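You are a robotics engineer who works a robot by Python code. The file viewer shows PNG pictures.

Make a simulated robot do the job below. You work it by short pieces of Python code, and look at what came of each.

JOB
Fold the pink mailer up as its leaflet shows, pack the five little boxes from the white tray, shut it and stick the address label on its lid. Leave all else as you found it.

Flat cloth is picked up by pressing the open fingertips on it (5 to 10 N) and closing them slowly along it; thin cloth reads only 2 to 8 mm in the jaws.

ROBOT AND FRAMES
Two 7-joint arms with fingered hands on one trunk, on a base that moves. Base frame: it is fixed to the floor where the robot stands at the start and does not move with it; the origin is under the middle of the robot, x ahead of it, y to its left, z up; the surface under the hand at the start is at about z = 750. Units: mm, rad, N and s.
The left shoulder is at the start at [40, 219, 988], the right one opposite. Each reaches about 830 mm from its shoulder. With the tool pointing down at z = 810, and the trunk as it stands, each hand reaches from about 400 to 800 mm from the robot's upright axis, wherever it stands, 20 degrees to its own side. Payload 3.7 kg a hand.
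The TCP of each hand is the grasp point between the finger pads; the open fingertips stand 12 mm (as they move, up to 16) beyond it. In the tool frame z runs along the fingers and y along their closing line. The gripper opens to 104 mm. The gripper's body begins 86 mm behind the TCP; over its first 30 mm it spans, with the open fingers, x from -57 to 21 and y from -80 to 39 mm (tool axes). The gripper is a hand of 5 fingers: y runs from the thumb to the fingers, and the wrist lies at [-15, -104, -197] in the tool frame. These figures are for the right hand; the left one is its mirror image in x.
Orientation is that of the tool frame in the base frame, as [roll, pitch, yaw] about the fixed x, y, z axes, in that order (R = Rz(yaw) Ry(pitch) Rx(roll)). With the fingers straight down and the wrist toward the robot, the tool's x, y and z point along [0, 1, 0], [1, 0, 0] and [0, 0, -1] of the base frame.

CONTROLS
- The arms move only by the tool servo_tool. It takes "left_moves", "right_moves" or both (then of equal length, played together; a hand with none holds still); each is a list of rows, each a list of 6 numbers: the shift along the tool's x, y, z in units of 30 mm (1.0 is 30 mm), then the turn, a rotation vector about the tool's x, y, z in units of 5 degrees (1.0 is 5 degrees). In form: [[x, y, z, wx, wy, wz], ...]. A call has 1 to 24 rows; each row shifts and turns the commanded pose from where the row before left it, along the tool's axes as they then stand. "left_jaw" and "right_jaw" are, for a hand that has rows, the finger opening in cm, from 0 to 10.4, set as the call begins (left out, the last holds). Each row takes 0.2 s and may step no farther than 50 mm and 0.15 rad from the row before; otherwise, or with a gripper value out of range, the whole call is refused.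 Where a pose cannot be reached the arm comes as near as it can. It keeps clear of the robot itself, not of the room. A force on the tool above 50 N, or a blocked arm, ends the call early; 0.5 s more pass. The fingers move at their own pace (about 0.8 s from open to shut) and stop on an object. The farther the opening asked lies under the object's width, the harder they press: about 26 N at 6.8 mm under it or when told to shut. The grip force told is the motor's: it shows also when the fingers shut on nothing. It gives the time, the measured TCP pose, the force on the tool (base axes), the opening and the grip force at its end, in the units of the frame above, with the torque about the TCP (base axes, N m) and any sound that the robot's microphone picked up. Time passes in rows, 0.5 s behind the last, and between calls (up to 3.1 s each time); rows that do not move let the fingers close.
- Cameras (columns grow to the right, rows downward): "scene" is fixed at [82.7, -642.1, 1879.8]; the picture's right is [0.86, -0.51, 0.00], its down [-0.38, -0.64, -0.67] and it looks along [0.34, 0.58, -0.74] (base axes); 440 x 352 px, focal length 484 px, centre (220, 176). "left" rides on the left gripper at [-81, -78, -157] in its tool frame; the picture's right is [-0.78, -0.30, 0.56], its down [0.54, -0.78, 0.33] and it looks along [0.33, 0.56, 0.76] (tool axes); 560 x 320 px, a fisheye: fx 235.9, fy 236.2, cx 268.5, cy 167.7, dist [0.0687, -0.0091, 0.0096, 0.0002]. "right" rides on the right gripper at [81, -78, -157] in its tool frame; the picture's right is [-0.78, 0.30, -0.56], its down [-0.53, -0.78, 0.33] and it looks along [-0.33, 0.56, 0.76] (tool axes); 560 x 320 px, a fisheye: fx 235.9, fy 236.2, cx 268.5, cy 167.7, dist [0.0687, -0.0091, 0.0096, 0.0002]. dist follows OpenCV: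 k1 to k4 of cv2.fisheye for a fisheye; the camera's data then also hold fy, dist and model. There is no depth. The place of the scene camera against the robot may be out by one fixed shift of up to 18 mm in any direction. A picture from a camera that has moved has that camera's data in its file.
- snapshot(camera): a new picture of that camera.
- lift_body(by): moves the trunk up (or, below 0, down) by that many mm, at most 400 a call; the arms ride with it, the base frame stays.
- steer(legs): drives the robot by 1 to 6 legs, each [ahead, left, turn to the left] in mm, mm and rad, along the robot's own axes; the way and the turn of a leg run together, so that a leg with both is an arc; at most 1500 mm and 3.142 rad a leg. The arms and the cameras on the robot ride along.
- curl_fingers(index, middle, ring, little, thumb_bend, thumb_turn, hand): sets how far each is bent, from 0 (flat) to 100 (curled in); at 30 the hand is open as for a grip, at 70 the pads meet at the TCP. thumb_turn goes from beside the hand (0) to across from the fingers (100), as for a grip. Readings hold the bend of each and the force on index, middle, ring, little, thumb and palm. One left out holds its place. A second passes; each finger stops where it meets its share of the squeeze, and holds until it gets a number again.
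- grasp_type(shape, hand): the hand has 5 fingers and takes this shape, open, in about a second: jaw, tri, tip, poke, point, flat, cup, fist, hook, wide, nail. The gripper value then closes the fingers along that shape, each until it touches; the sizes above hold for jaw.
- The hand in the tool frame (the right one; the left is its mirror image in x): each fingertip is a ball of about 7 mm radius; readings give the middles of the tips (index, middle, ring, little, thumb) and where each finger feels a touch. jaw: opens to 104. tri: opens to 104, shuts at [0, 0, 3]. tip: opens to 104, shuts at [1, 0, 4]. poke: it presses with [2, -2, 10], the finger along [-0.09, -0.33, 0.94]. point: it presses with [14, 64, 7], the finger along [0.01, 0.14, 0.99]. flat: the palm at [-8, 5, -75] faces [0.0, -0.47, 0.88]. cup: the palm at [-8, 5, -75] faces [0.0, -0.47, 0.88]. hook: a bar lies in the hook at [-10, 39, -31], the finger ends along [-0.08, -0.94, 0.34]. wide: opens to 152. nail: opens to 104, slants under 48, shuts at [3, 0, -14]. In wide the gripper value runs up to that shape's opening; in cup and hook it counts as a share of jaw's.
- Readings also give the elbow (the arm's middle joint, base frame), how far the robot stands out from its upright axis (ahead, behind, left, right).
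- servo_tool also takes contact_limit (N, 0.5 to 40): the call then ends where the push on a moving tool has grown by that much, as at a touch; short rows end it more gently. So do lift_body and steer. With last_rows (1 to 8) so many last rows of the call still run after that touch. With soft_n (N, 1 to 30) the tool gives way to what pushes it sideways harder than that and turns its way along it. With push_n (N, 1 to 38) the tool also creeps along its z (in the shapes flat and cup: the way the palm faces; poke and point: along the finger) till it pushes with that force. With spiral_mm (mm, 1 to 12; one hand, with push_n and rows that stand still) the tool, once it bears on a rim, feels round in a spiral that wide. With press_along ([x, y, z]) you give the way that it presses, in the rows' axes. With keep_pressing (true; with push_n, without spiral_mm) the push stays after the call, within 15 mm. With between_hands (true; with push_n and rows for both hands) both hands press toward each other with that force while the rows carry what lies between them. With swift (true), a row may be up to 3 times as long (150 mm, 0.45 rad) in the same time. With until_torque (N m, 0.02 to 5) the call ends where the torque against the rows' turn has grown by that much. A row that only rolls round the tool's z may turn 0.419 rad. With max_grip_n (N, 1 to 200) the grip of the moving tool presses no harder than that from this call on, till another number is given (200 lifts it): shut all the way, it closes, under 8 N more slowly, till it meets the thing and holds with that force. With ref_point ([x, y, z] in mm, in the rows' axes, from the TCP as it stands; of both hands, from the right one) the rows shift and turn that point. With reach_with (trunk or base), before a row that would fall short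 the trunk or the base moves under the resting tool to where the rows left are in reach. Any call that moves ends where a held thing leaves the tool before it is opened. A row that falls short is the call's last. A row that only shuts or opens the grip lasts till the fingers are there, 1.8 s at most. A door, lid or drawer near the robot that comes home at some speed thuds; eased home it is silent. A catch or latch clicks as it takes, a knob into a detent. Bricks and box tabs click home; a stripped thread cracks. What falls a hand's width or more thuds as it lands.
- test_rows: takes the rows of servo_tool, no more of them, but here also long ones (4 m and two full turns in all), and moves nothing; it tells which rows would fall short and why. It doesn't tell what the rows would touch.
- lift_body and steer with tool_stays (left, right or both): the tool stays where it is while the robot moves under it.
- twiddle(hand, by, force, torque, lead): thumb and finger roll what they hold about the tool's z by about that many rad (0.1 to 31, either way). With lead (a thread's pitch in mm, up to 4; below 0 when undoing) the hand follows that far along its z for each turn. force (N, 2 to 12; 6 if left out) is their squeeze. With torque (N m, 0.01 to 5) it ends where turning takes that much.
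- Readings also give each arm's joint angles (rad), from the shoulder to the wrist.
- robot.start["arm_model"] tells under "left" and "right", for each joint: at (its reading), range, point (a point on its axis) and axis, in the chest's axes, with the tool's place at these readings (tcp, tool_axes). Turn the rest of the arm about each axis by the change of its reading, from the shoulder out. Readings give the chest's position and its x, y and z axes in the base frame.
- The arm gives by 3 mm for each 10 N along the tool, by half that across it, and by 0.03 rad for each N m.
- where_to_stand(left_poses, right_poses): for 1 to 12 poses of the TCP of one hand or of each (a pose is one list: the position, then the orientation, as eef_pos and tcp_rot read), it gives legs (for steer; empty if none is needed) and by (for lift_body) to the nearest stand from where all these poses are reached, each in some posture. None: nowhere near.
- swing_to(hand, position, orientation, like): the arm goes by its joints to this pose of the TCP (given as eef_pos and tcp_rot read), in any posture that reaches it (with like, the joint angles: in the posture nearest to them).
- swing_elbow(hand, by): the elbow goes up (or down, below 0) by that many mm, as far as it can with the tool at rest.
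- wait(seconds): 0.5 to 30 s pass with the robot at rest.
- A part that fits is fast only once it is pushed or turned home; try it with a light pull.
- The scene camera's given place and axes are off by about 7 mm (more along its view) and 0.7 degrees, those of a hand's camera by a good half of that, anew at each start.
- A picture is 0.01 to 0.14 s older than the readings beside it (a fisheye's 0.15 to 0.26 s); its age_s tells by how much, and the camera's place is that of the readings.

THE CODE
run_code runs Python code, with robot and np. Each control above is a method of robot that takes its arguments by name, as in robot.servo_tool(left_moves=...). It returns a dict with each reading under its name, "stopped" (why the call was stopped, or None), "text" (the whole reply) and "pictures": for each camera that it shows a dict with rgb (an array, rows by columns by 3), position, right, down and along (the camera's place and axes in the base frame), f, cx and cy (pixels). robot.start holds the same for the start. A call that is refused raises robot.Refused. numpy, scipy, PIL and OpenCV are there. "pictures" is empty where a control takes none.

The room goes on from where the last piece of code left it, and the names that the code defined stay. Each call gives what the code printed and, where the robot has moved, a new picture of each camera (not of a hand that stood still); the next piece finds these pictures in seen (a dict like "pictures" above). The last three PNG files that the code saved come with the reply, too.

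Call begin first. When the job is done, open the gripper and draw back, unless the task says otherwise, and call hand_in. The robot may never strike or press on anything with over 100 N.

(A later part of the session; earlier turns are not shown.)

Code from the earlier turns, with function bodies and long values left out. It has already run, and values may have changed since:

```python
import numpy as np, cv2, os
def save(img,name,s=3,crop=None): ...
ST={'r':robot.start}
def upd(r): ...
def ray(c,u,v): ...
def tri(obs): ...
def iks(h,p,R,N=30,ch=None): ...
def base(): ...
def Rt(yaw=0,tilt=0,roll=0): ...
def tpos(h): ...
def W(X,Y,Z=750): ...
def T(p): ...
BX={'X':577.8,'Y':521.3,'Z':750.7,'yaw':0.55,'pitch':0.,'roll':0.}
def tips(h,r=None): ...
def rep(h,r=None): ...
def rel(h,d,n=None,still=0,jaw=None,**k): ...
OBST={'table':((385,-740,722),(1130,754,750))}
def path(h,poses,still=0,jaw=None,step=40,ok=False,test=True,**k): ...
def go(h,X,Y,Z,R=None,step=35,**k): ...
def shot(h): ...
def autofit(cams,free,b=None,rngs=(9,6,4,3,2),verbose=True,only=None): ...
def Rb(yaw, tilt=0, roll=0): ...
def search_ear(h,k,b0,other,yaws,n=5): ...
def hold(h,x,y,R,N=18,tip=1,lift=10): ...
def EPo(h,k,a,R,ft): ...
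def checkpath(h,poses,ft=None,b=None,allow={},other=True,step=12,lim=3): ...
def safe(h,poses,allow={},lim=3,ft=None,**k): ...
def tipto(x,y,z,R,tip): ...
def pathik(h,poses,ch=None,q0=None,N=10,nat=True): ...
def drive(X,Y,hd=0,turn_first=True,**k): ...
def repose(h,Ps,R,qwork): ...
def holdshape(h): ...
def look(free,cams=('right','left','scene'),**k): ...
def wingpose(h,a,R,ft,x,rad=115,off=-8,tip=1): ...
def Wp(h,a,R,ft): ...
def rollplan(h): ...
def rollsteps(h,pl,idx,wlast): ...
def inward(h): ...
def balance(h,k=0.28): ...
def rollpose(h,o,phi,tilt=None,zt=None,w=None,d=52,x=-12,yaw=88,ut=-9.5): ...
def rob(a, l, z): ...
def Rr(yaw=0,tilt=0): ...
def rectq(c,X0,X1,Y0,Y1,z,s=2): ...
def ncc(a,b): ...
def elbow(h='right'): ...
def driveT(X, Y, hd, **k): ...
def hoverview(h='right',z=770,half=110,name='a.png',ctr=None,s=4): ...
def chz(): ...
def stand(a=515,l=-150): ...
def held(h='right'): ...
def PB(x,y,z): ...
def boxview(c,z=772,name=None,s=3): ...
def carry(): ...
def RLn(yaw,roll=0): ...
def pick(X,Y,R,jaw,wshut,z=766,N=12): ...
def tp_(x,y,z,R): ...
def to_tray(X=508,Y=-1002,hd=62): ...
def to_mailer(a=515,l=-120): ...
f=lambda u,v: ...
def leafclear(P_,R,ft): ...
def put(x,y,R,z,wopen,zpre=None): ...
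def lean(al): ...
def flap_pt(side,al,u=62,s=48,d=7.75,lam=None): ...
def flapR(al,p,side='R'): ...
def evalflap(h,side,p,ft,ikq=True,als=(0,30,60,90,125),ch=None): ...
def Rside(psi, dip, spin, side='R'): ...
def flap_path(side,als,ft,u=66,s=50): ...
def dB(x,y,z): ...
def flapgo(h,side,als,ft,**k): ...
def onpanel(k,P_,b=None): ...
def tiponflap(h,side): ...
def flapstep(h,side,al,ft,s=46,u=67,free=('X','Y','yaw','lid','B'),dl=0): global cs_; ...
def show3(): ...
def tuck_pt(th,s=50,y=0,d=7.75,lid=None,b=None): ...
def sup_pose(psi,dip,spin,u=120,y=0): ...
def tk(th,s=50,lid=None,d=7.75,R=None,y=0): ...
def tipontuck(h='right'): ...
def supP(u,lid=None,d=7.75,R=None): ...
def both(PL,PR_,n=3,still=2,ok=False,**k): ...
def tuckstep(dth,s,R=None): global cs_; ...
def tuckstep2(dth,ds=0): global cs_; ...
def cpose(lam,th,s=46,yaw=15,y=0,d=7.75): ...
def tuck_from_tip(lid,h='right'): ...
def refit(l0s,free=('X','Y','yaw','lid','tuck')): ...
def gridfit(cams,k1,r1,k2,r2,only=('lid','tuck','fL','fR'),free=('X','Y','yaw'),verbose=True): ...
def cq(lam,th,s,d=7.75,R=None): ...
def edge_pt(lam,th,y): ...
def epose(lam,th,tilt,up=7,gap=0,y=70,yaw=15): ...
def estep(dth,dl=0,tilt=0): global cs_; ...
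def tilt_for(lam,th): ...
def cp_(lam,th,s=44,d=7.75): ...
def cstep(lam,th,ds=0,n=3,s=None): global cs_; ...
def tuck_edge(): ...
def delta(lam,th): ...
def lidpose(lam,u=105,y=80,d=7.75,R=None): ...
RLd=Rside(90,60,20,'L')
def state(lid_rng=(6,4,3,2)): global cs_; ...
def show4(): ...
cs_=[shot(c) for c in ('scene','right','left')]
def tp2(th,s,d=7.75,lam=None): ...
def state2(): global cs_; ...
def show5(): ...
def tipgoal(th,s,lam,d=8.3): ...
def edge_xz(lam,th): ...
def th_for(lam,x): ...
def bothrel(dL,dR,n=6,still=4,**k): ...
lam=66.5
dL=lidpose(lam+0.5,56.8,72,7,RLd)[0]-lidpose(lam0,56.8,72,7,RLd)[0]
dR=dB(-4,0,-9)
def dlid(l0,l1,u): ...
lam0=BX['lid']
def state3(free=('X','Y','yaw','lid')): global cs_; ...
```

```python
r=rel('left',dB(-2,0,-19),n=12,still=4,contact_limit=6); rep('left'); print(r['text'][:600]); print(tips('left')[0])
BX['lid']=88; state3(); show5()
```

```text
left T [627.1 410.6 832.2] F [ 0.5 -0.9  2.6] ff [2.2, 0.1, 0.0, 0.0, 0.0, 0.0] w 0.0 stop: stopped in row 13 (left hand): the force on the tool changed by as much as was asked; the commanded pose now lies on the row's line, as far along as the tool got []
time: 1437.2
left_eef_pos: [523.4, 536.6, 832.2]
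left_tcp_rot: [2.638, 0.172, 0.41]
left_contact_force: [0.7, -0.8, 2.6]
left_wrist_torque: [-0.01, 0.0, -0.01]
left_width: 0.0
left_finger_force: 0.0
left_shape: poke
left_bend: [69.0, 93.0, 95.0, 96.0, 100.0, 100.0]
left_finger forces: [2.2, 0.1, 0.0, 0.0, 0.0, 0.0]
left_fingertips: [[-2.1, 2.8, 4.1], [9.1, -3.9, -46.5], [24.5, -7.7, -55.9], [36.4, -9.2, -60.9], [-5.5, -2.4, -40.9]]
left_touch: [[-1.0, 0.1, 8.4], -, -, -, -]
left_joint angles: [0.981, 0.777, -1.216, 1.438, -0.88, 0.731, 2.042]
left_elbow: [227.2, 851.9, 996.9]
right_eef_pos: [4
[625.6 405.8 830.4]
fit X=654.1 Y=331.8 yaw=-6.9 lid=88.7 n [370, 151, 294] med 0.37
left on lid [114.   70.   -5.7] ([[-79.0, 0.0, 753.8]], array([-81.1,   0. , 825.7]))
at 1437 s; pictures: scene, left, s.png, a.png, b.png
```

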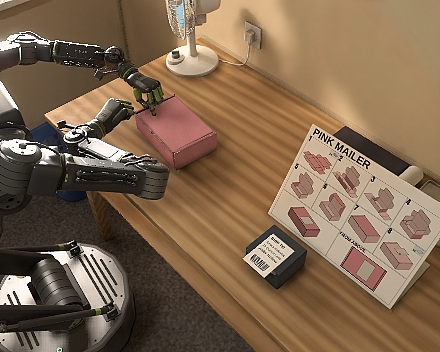

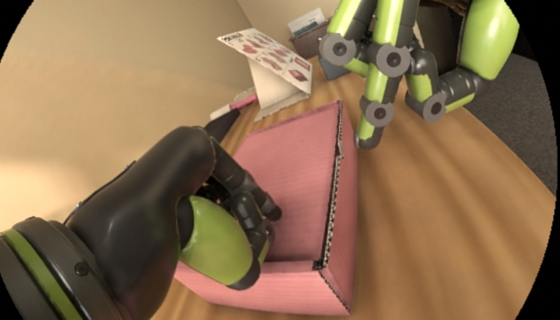

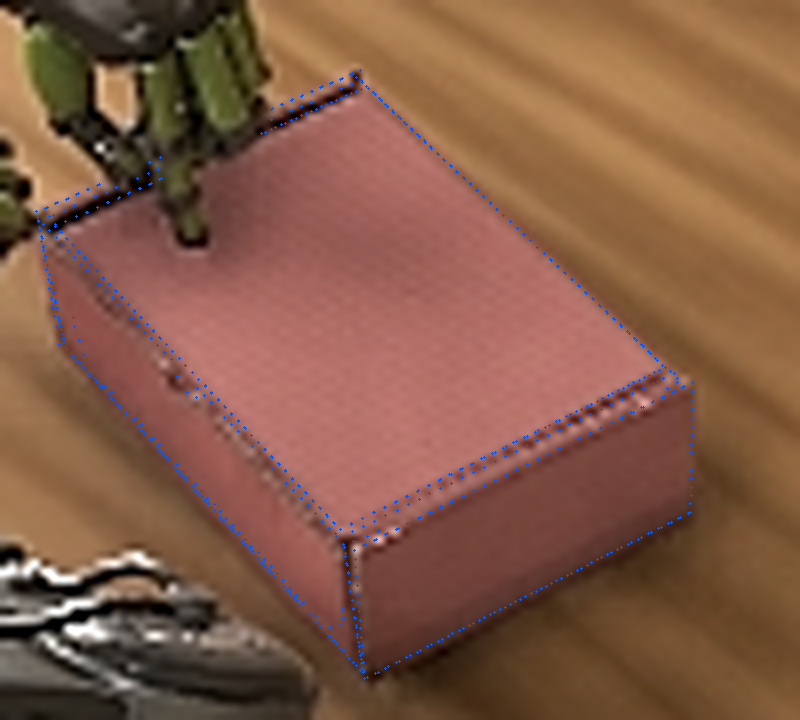

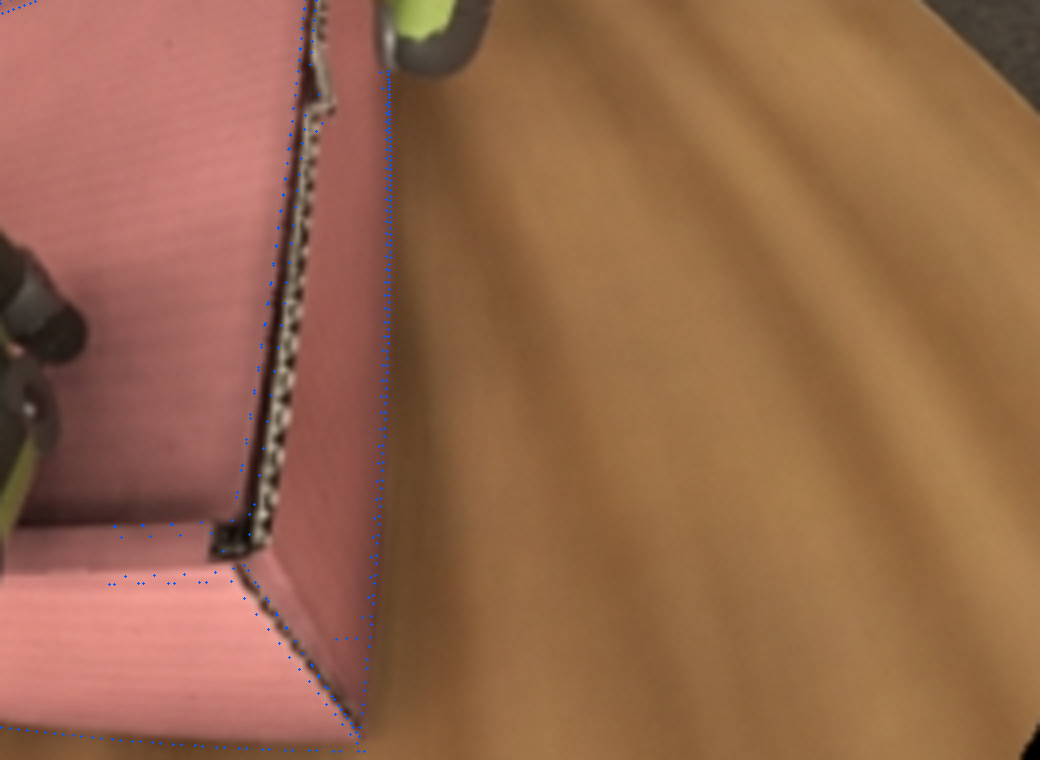

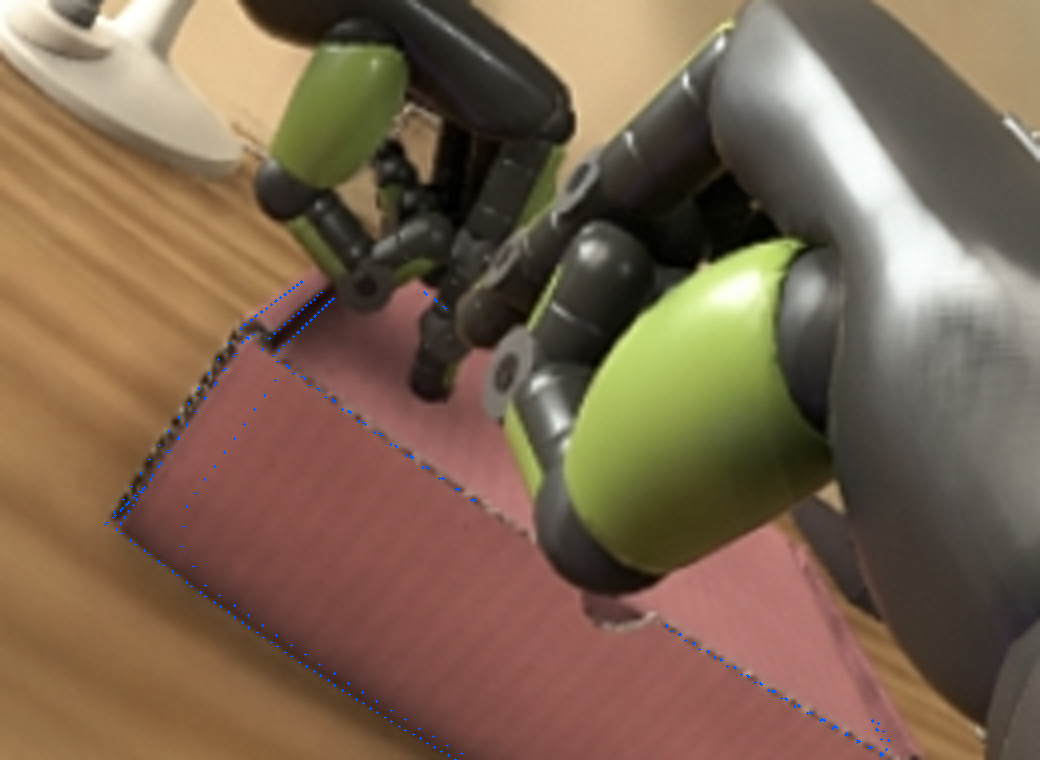

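```python
r=rel('left',dB(0,0,-1.0),n=2,still=4); rep('left')
upd(robot.wait(seconds=6)); rep('left')
for k in range(3):
    rel('left',(0,0,4),n=3,still=3); rep('left'); print(tips('left')[0])
rel('left',(0,0,15),n=3,still=5); rep('left')
state3(); show5()
```

```text
left T [627.2 410.8 831.7] F [-0.6 -0.1  5. ] ff [5.0, 0.0, 0.0, 0.0, 0.0, 0.0] w 0.0 stop: None []
left T [627.3 410.8 831.8] F [-0.7  0.1  5. ] ff [5.0, 0.0, 0.0, 0.0, 0.0, 0.0] w 0.0 stop: None []
left T [627.6 411.4 834.3] F [-0.1 -0.1 -0.2] ff [0.0, 0.1, 0.1, 0.0, 0.0, 0.0] w 0.0 stop: None []
[625.7 409.5 832.4]
left T [628.4 409.7 837.6] F [0.2 0.  0.1] ff [0.0, 0.1, 0.1, 0.0, 0.0, 0.0] w 0.0 stop: None []
[626.4 407.8 835.7]
left T [628.4 410.6 841.6] F [-0.  -0.1 -0. ] ff [0.1, 0.1, 0.1, 0.0, 0.1, 0.0] w 0.0 stop: None []
[626.4 408.8 839.7]
left T [629.  409.7 855.9] F [ 0.1 -0.1  0.2] ff [0.0, 0.1, 0.0, 0.1, 0.0, 0.1] w 0.0 stop: None []
fit X=653.4 Y=332.5 yaw=-6.8 lid=88.5 n [413, 225, 336] med 0.33
left on lid [111.8  71.6 -29.1] ([[-79.0, -0.0, 754.1]], array([-81.1,   0. , 825.7]))
at 1450 s; pictures: scene, left, s.png, a.png, b.png
```

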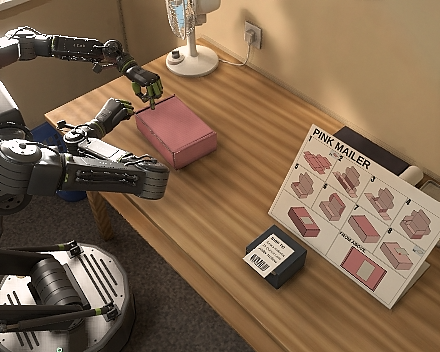

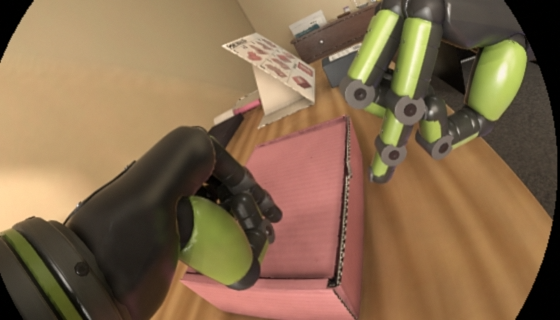

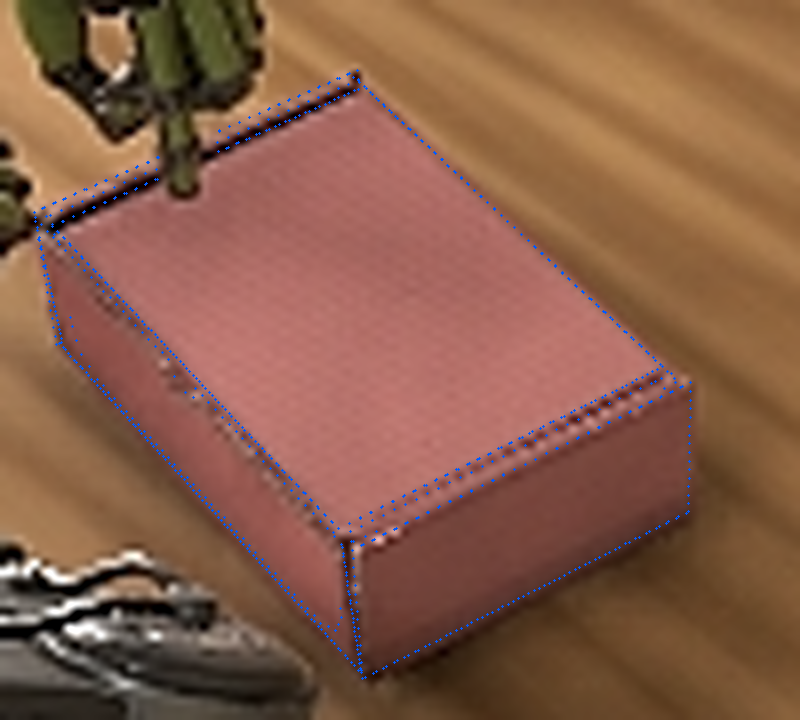

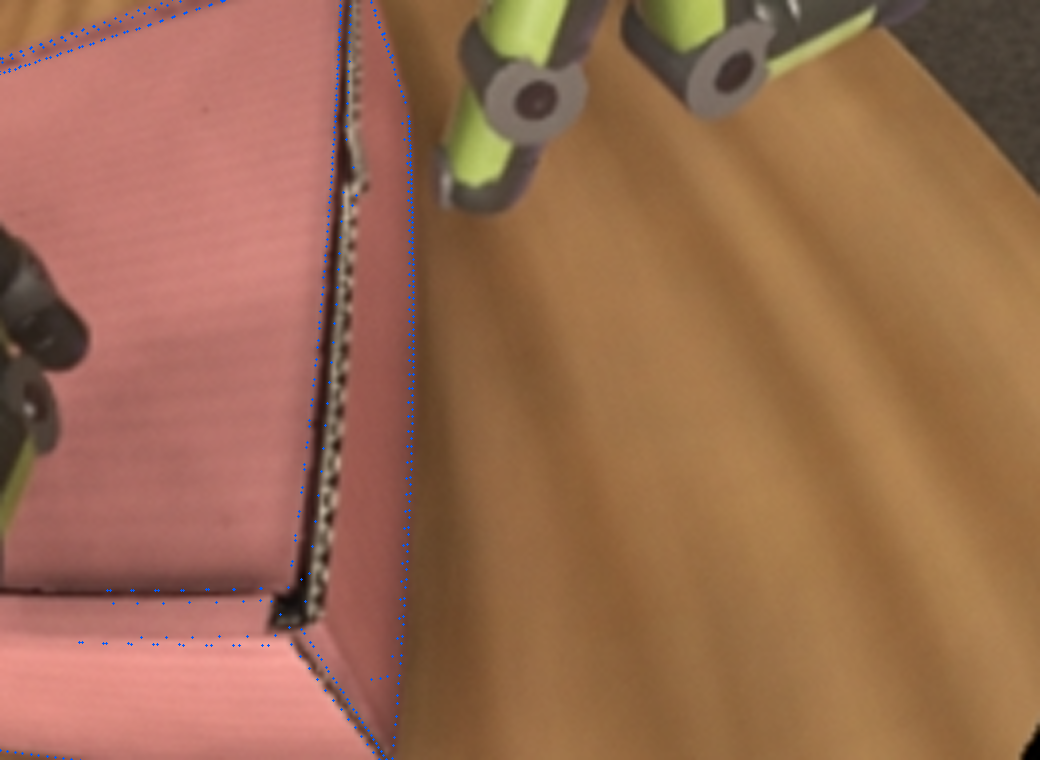

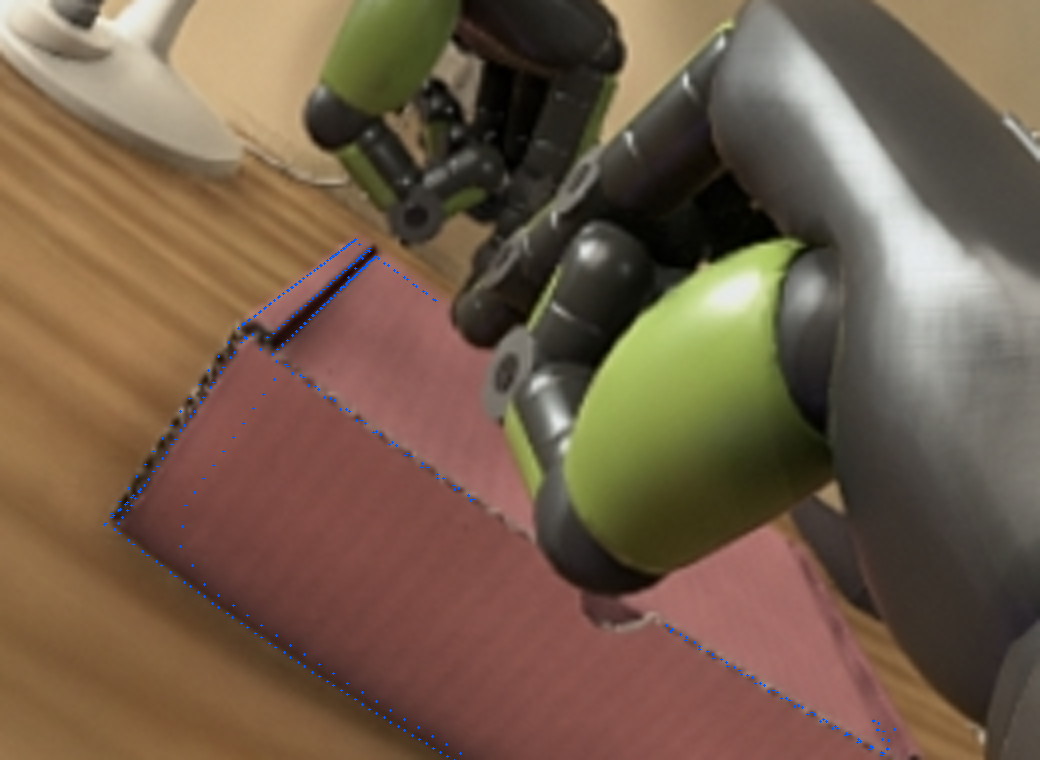

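```python
rel('left',dB(0,20,90),n=5,still=1); rel('right',dB(-10,-20,70),n=4,still=3); rep('left'); rep('right')
print(OBST, base(), chz())
```

```text
left T [629.6 430.2 946.2] F [-0.1 -0.   0. ] ff [0.0, 0.0, 0.0, 0.1, 0.0, 0.1] w 0.0 stop: None []
right T [524.  398.8 947.9] F [-0.4 -0.2  0.2] ff [0.1, 0.0, 0.0, 0.1, 0.0, 0.0] w 0.0 stop: None []
{'table': ((385, -740, 722), (1130, 754, 750)), 'wall': ((1135, -2000, 0), (1300, 1400, 2400)), 'leaflet': ((635, -530, 750), (865, -95, 1025)), 'fan': ((860, 520, 750), (1120, 800, 1160)), 'disp': ((485, -270, 750), (625, -130, 830))} [102.1 396.8  -8. ] 1123.1
at 1453 s; pictures: scene, right, left
```

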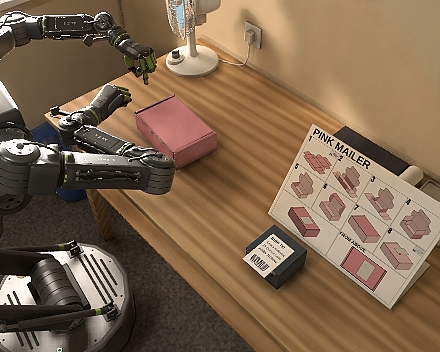

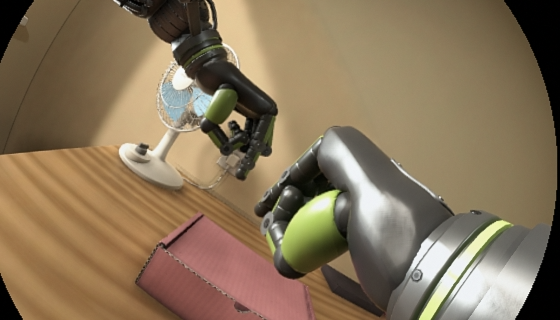

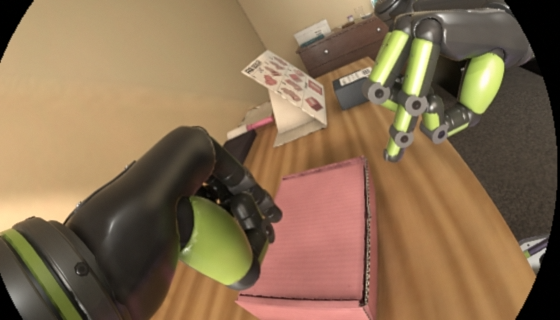

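```python
print(rob(470,-170,1060),rob(470,220,1080))
w=checkpath('right',[(rob(470,-170,1060),Rr(0,10))]); print(w)
go('right',*rob(470,-170,1060),Rr(0,10),step=30)
w=checkpath('left',[(rob(470,200,1080),Rr(-30,10))]); print(w)
go('left',*rob(470,200,1080),Rr(-30,10),step=30,still=3)
rep('left'); rep('right'); r=ST['r']; print(r['left_joint angles'],r['right_joint angles'],elbow('left'),elbow('right')); print([ (k,r[k]) for k in r if 'stands' in k or 'stand' in k])
```

```text
[ 544.   163.3 1060. ] [ 598.1  549.5 1080. ]
(85.12271252687468, 'hand:index3', 'index3', 0, 1, 22)
(99,)
Traceback (most recent call last):
  File "code216", line 5, in <module>
    go('left',*rob(470,200,1080),Rr(-30,10),step=30,still=3)
    ~~^^^^^^^^^^^^^^^^^^^^^^^^^^^^^^^^^^^^^^^^^^^^^^^^^^^^^^
  File "code41", line 29, in go
    r=path(h,[((X,Y,Z),R)],step=step,**k); e=np.linalg.norm(tpos(h)-[X,Y,Z])
  File "code41", line 20, in path
    if test: reach_ok(h,rows[i:i+24])
             ~~~~~~~~^^^^^^^^^^^^^^^^
  File "code41", line 12, in reach_ok
    if 'every row is in reach' not in t: raise Abort('test: '+t.split('\n')[0])
                                         ^^^^^^^^^^^^^^^^^^^^^^^^^^^^^^^^^^^^^^
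Abort: test: left hand would fall short: row 5, 6 (row 5: joint 3, 7 at its end (1 is at the shoulder); short by 17.0 mm and 0.105 rad; another posture of the arm reaches the last pose; with reach_with the robot looks for a place from which the rows are in reach)
at 1456 s; pictures: scene, right
```

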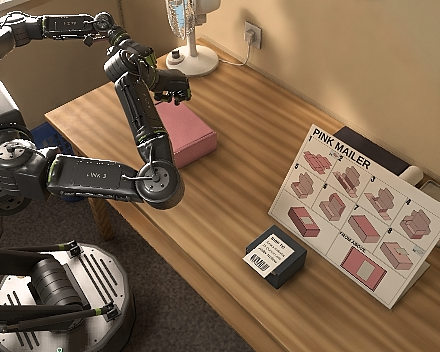

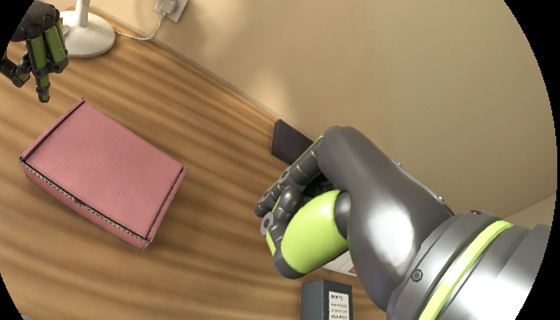

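```python
rel('left',dB(-40,0,70),n=5,still=1); rep('left')
drive(-40,400,0,turn_first=False)
print(tpos('left'),tpos('right'),elbow('left'),elbow('right'))
print(ST['r']['left_joint angles'],ST['r']['right_joint angles'])
for m,q,el in iks('left',W(*rob(450,200,1080)),Rr(-10,15),N=20)[:5]: print(round(m,2),np.round(q,2),el)
```

```text
left T [ 591.   435.9 1013.5] F [-0.4  0.1  0.6] ff [0.0, 0.1, 0.1, 0.0, 0.0, 0.0] w 0.0 stop: None []
base [-37.  394.7  -0.1] None
[ 437.8  507.6 1014. ] [ 434.1  234.5 1062.9] [ 181.  877. 1089.] [ 230.  -43. 1124.]
[1.33, 1.007, -1.213, 1.777, -0.913, 0.819, 2.499] [1.536, 0.826, -1.089, 2.18, 1.005, -1.707, 1.175]
0.23 [ 1.2  0.9 -0.6  2.3 -2.1  1.7 -2.3] [   6.5  879.8 1065. ]
0.23 [ 1.9  1.1 -1.4  2.3 -2.   1.3 -2.1] [ -52.5  903.  1174. ]
0.23 [-0.3  2.2  0.6  2.3  1.3 -0.8  1.3] [-102.8  853.3 1312.2]
0.23 [ 1.2  0.9 -0.6  2.3  1.  -1.7  0.8] [  13.1  874.1 1054.5]
0.23 [ 1.2  0.9 -0.6  2.3  1.  -1.7  0.8] [   8.8  877.9 1061. ]
at 1460 s; pictures: scene, right, left
```

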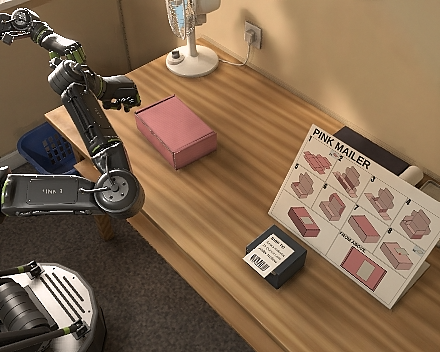

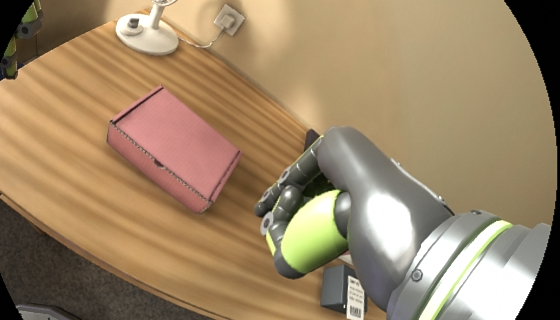

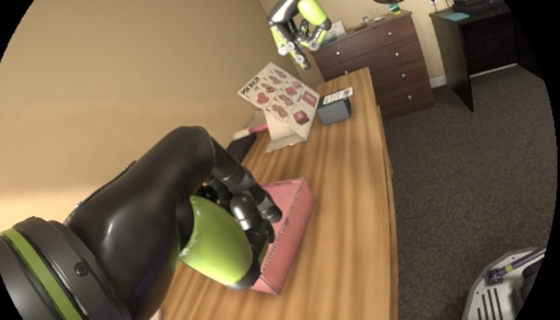

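```python
repose('left',rob(470,200,1080),Rr(-10,25),[1.2,0.8,-0.9,2.1,1.0,-1.5,0.8]); rep('left')
for h in ('left','right'): upd(robot.grasp_type(shape='jaw',hand=h))
print(tpos('left'),tpos('right'),elbow('left'),elbow('right'))
```

```text
left [1.34, 1.08, -0.9, 2.34, 0.9, -1.38, 0.98] want [1.2, 1.04, -0.75, 2.34, 0.88, -1.43, 0.92] elbow [ 160.6  887.7 1093.3]
left T [ 433.1  594.2 1081.5] F [ 1.1 -0.   0.4] ff [0.0, 0.1, 0.0, 0.0, 0.0, 0.0] w 0.0 stop: None []
[ 433.5  594.1 1081.9] [ 434.6  234.3 1062.7] [ 161.  888. 1093.] [ 228.  -42. 1123.]
at 1466 s; pictures: scene, right, left
```

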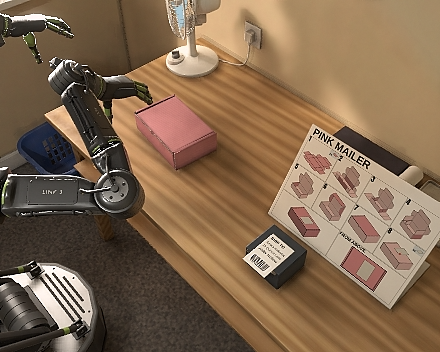

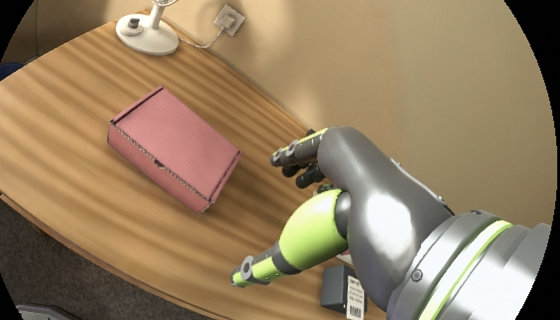

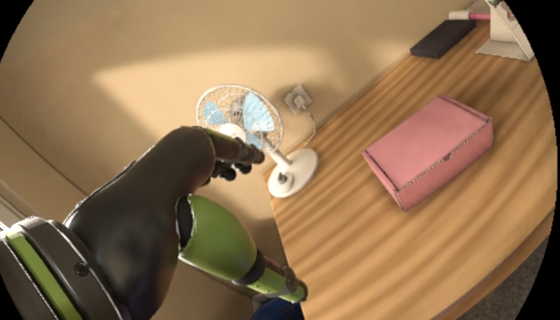

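```python
drive(-40,180,0); drive(-40,-60,0)
upd(robot.wait(seconds=0.6))
cr=shot('right'); cl=shot('left'); cs=shot('scene')
save(cr['rgb'],'r.png',2); save(cl['rgb'],'l.png',2); save(cs['rgb'],'s.png',6,crop=(230,110,440,320))
print(tpos('left'),tpos('right'))
```

```text
base [-42.8 188.    0. ] None
base [-38.4 -56.8  -0.5] None
[ 434.4  139.8 1080. ] [ 435.4 -219.  1060.3]
at 1471 s; pictures: scene, right, left, r.png, l.png, s.png
```

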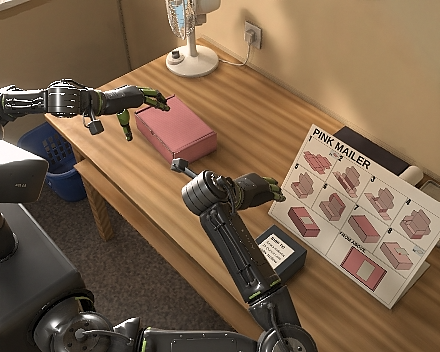

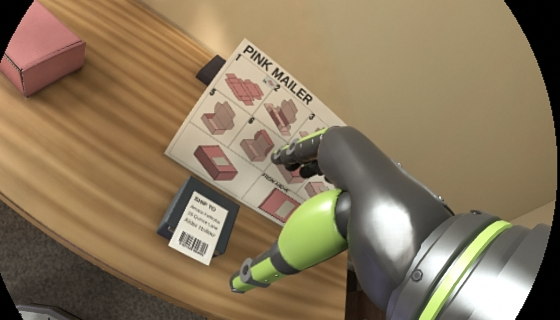

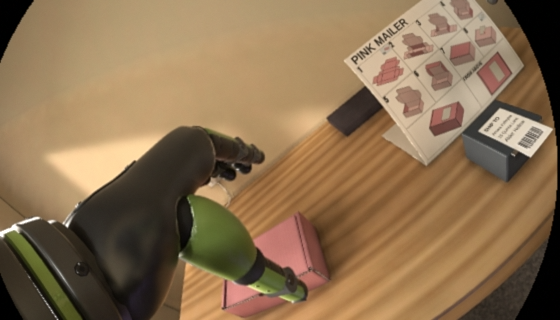

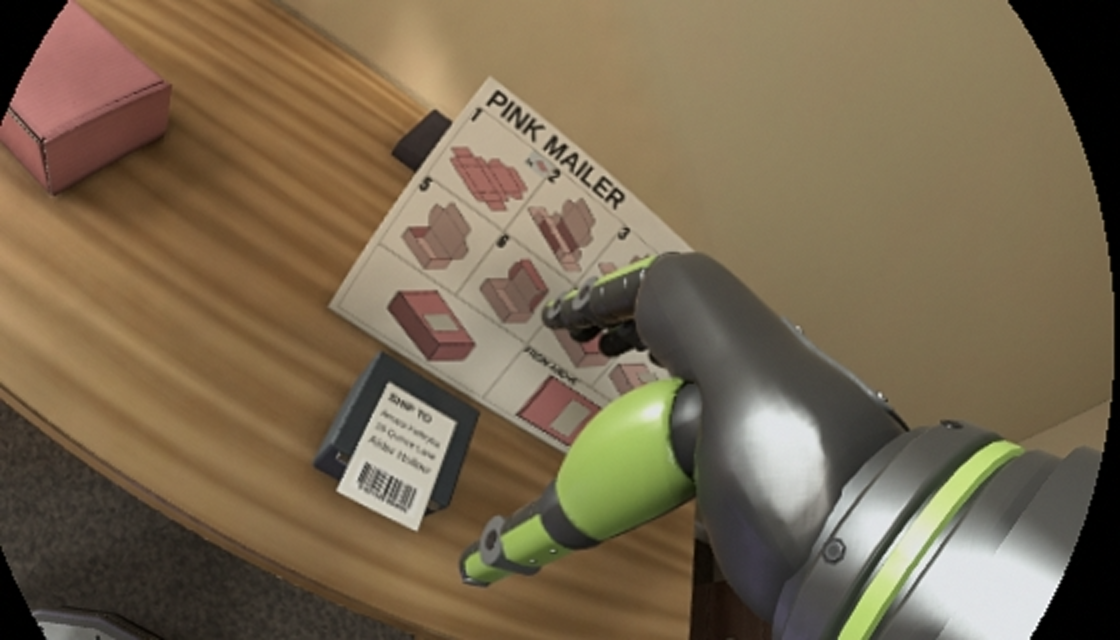

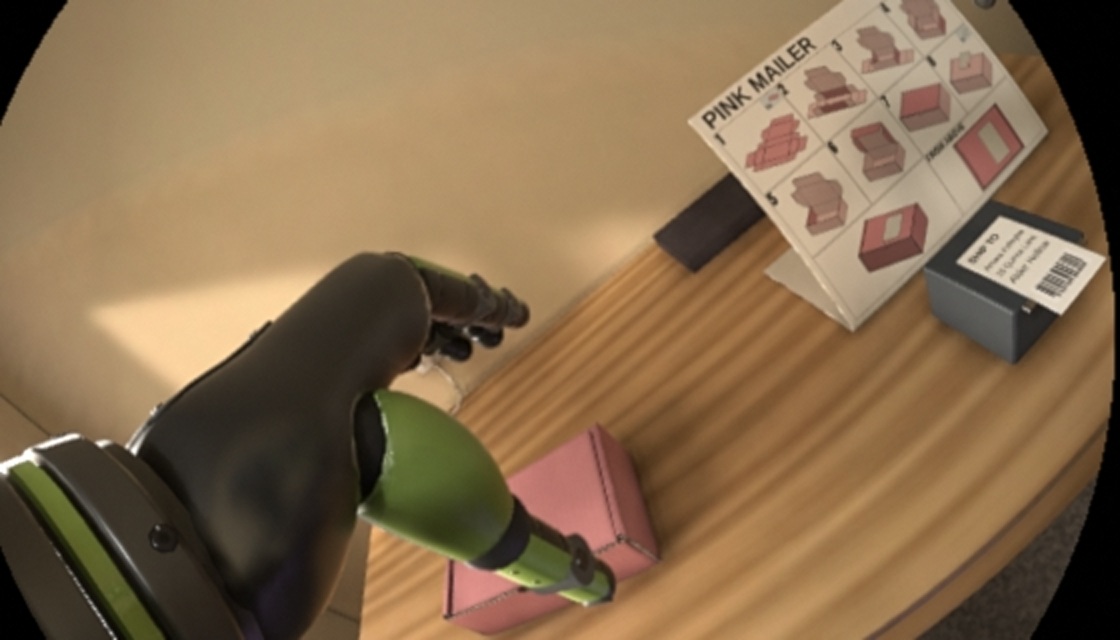

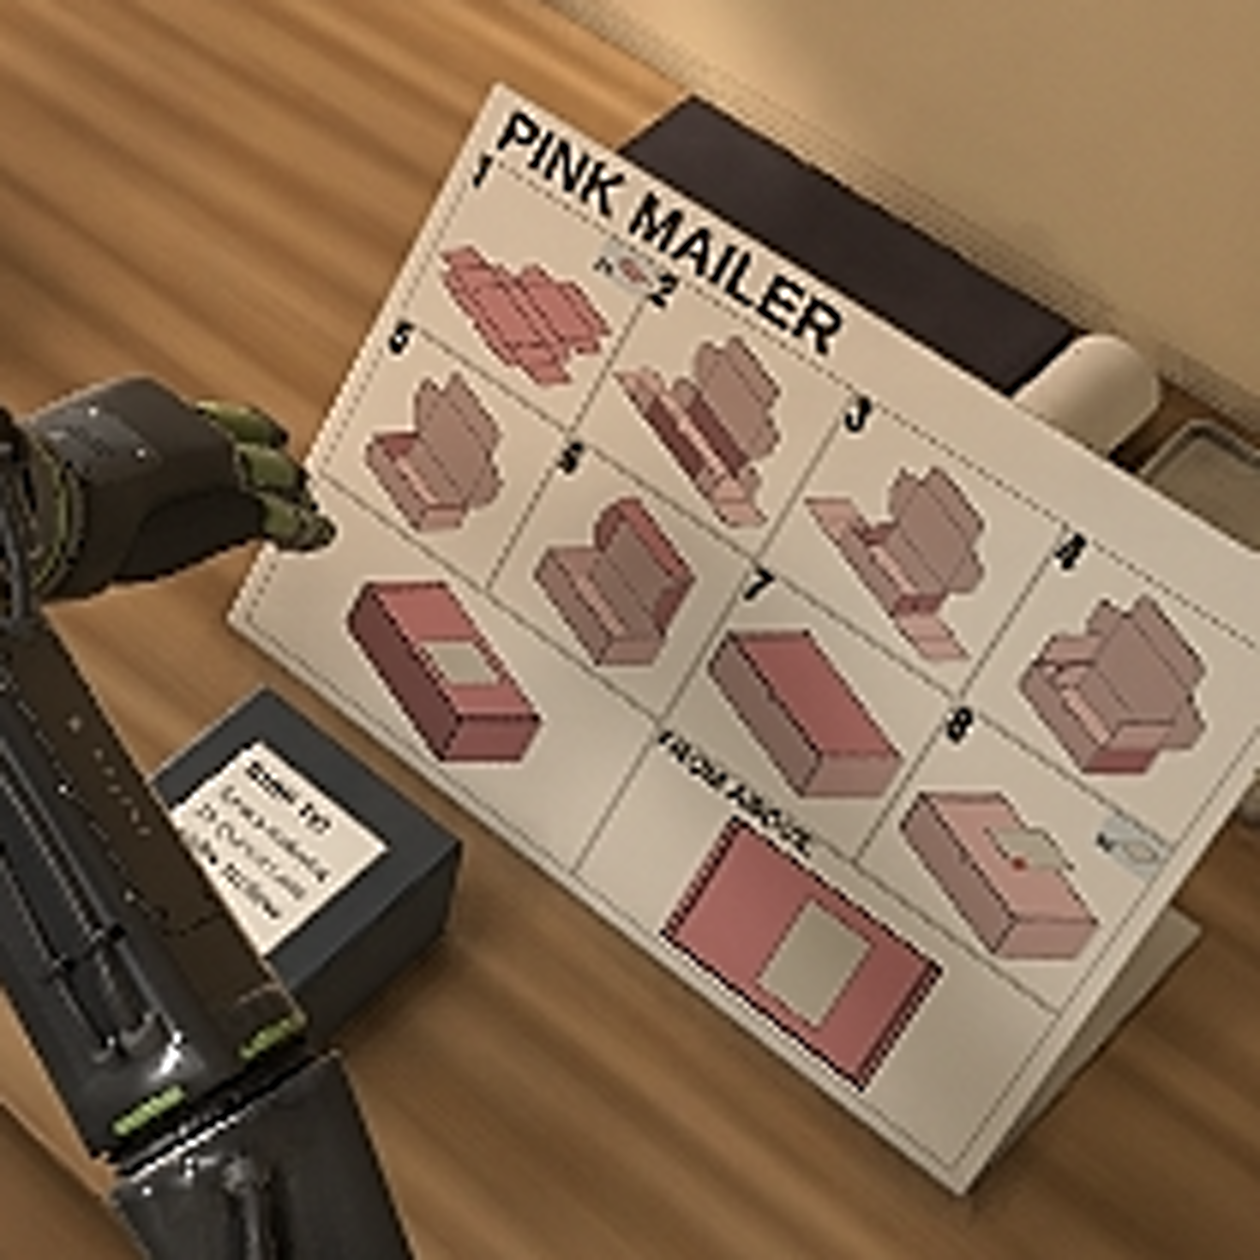

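```python
views=[cr,cl]
go('right',400,-270,960,Rt(0,10),step=30,still=5)
c2=shot('right'); views.append(c2)
save(cr['rgb'],'a.png',8,crop=(150,165,250,275)); save(cl['rgb'],'b.png',8,crop=(455,90,560,190)); save(c2['rgb'],'c.png',2)
print(elbow('right'))
```

```text
[ 156. -551. 1079.]
at 1473 s; pictures: scene, right, a.png, b.png, c.png
```

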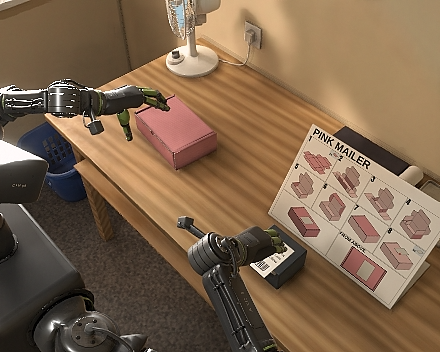

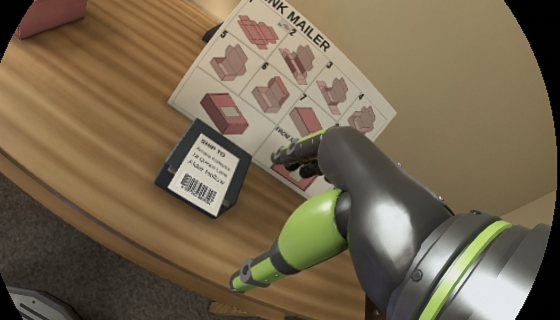

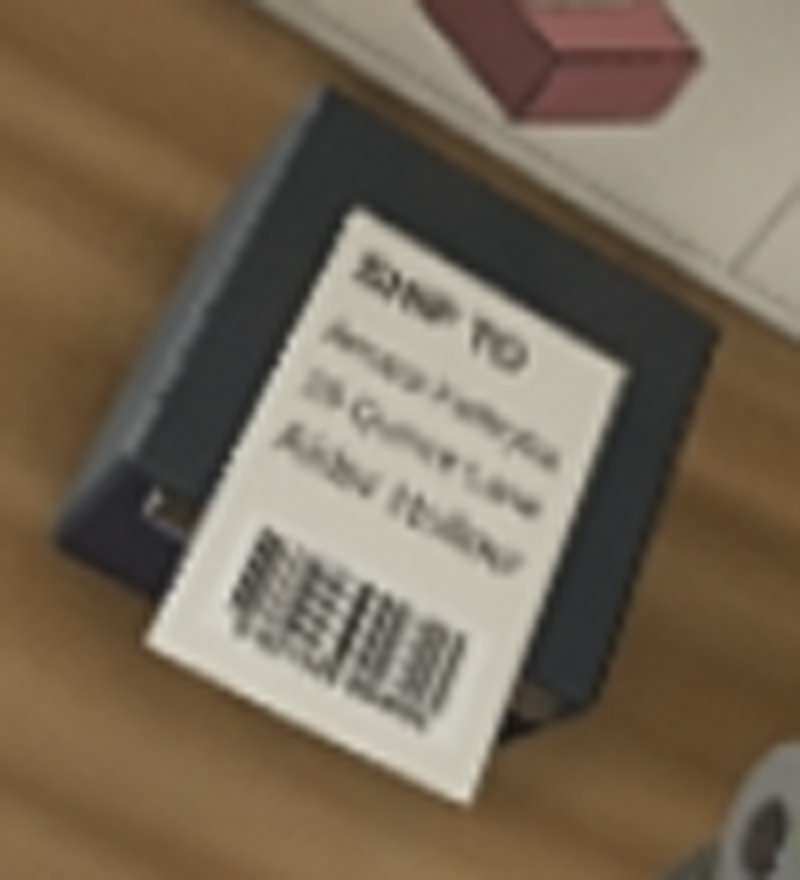

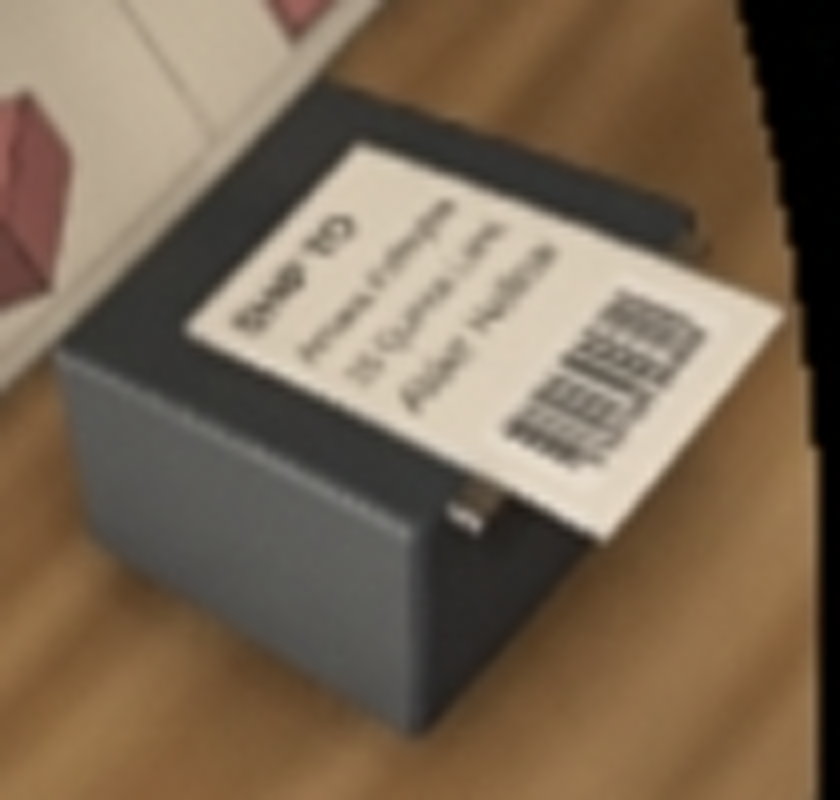

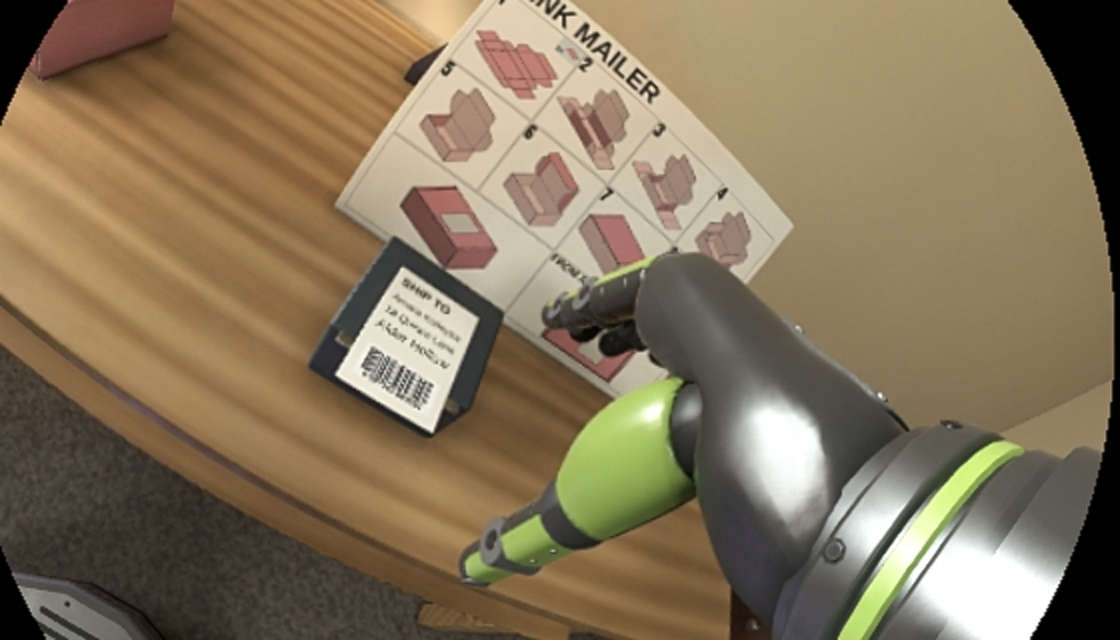

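```python
def px(x,y,s,o): return ((x+0.5)/s-0.5+o[0],(y+0.5)/s-0.5+o[1])
A=lambda x,y:(cr,)+px(x,y,8,(150,165)); B_=lambda x,y:(cl,)+px(x,y,8,(455,90)); C_=lambda x,y:(c2,)+px(x,y,2,(0,0))
pts={'far-left':[A(355,203),B_(183,329),C_(403,265)],'far-right':[A(632,370),B_(358,141),C_(478,317)],
'near-left':[A(143,644),B_(605,547),C_(336,375)],'near-right':[A(471,808),B_(787,315),C_(432,432)],
'd top far-left':[A(328,85),B_(55,352),C_(393,236)],'d top far-right':[A(720,332),B_(325,78),C_(504,314)],
'd top near-left':[A(132,455),B_(415,527)],'d top near-right':[A(597,708),B_(695,213)],'d bot near-left':[A(52,540),B_(420,742),C_(308,365)],
'bar near-left':[A(143,516),B_(476,533)]}
LP={}
for k,o in pts.items():
    p,e=tri(o); LP[k]=T(p); print(k,T(p),np.round(e,1))
print(np.linalg.norm(LP['far-left']-LP['far-right']),np.linalg.norm(LP['near-left']-LP['near-right']),np.linalg.norm(LP['far-left']-LP['near-left']),np.linalg.norm(LP['far-right']-LP['near-right']))
```

```text
far-left [ 564.  -196.1  822.7] [0.3 0.7 0.5]
far-right [ 563.4 -273.   823.5] [0.9 0.4 1. ]
near-left [ 449.  -196.6  819.4] [0.2 1.  1. ]
near-right [ 448.4 -273.3  821.3] [0.7 0.7 1. ]
d top far-left [ 590.6 -176.7  818. ] [0.9 0.8 0.8]
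d top far-right [ 588.6 -294.7  819.3] [0.5 0.5 0.4]
d top near-left [ 484.2 -178.   818.6] [0.3 0.3]
d top near-right [ 484.1 -297.9  814.5] [0.5 0.5]
d bot near-left [ 482.4 -176.2  748.2] [0.7 1.2 0.9]
bar near-left [ 474.2 -186.2  815.8] [0.5 0.5]
76.98527735309088 76.65938620910934 115.0196730080235 114.96763914821005
at 1473 s; pictures: none, as the robot has not moved
```

```python
P_=np.array([490,-510,890.]); R_=Rt(0,20)
print(checkpath('right',[((400,-420,960),Rt(0,15)),(P_,R_)],lim=15))
path('right',[((400,-420,960),Rt(0,15)),(P_,R_)],step=30,still=5)
c3=shot('right'); save(c3['rgb'],'c.png',2); print(elbow('right'))
```

```text
(80.7457737233492, 'leaflet', 'middle3', 1, 13, 13)
[  41. -592. 1106.]
at 1477 s; pictures: scene, right, c.png
```

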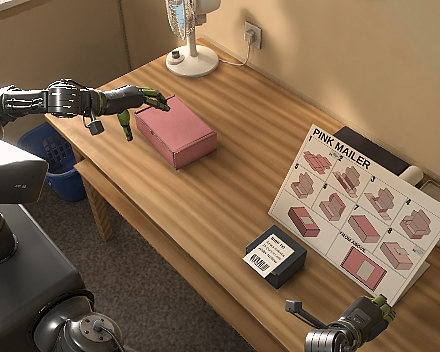

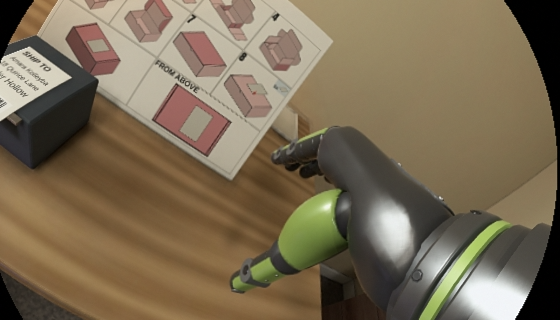

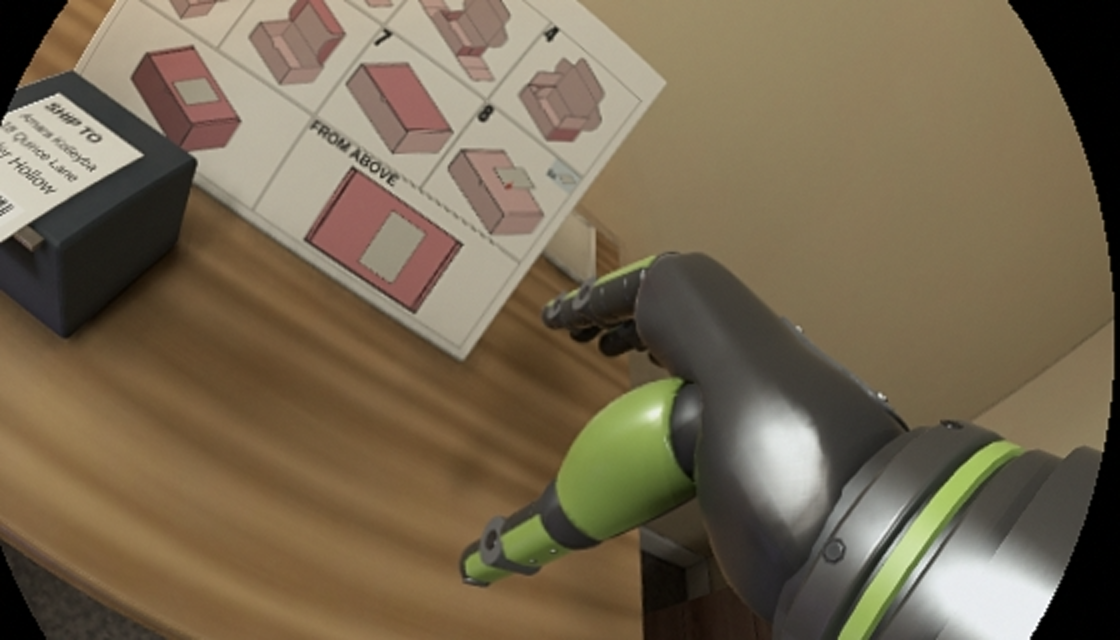

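```python
# homography from the four outer corners of the box in the drawing, via undistorted rays
def und(c,u,v):
    d=ray(c,u,v); return np.array([d@c['right'],d@c['down']])/(d@c['along'])
save(c3['rgb'],'a.png',10,crop=(145,75,240,165))
cs=shot('scene'); save(cs['rgb'],'b.png',16,crop=(335,242,392,297))
```

```text
at 1477 s; pictures: a.png, b.png
```

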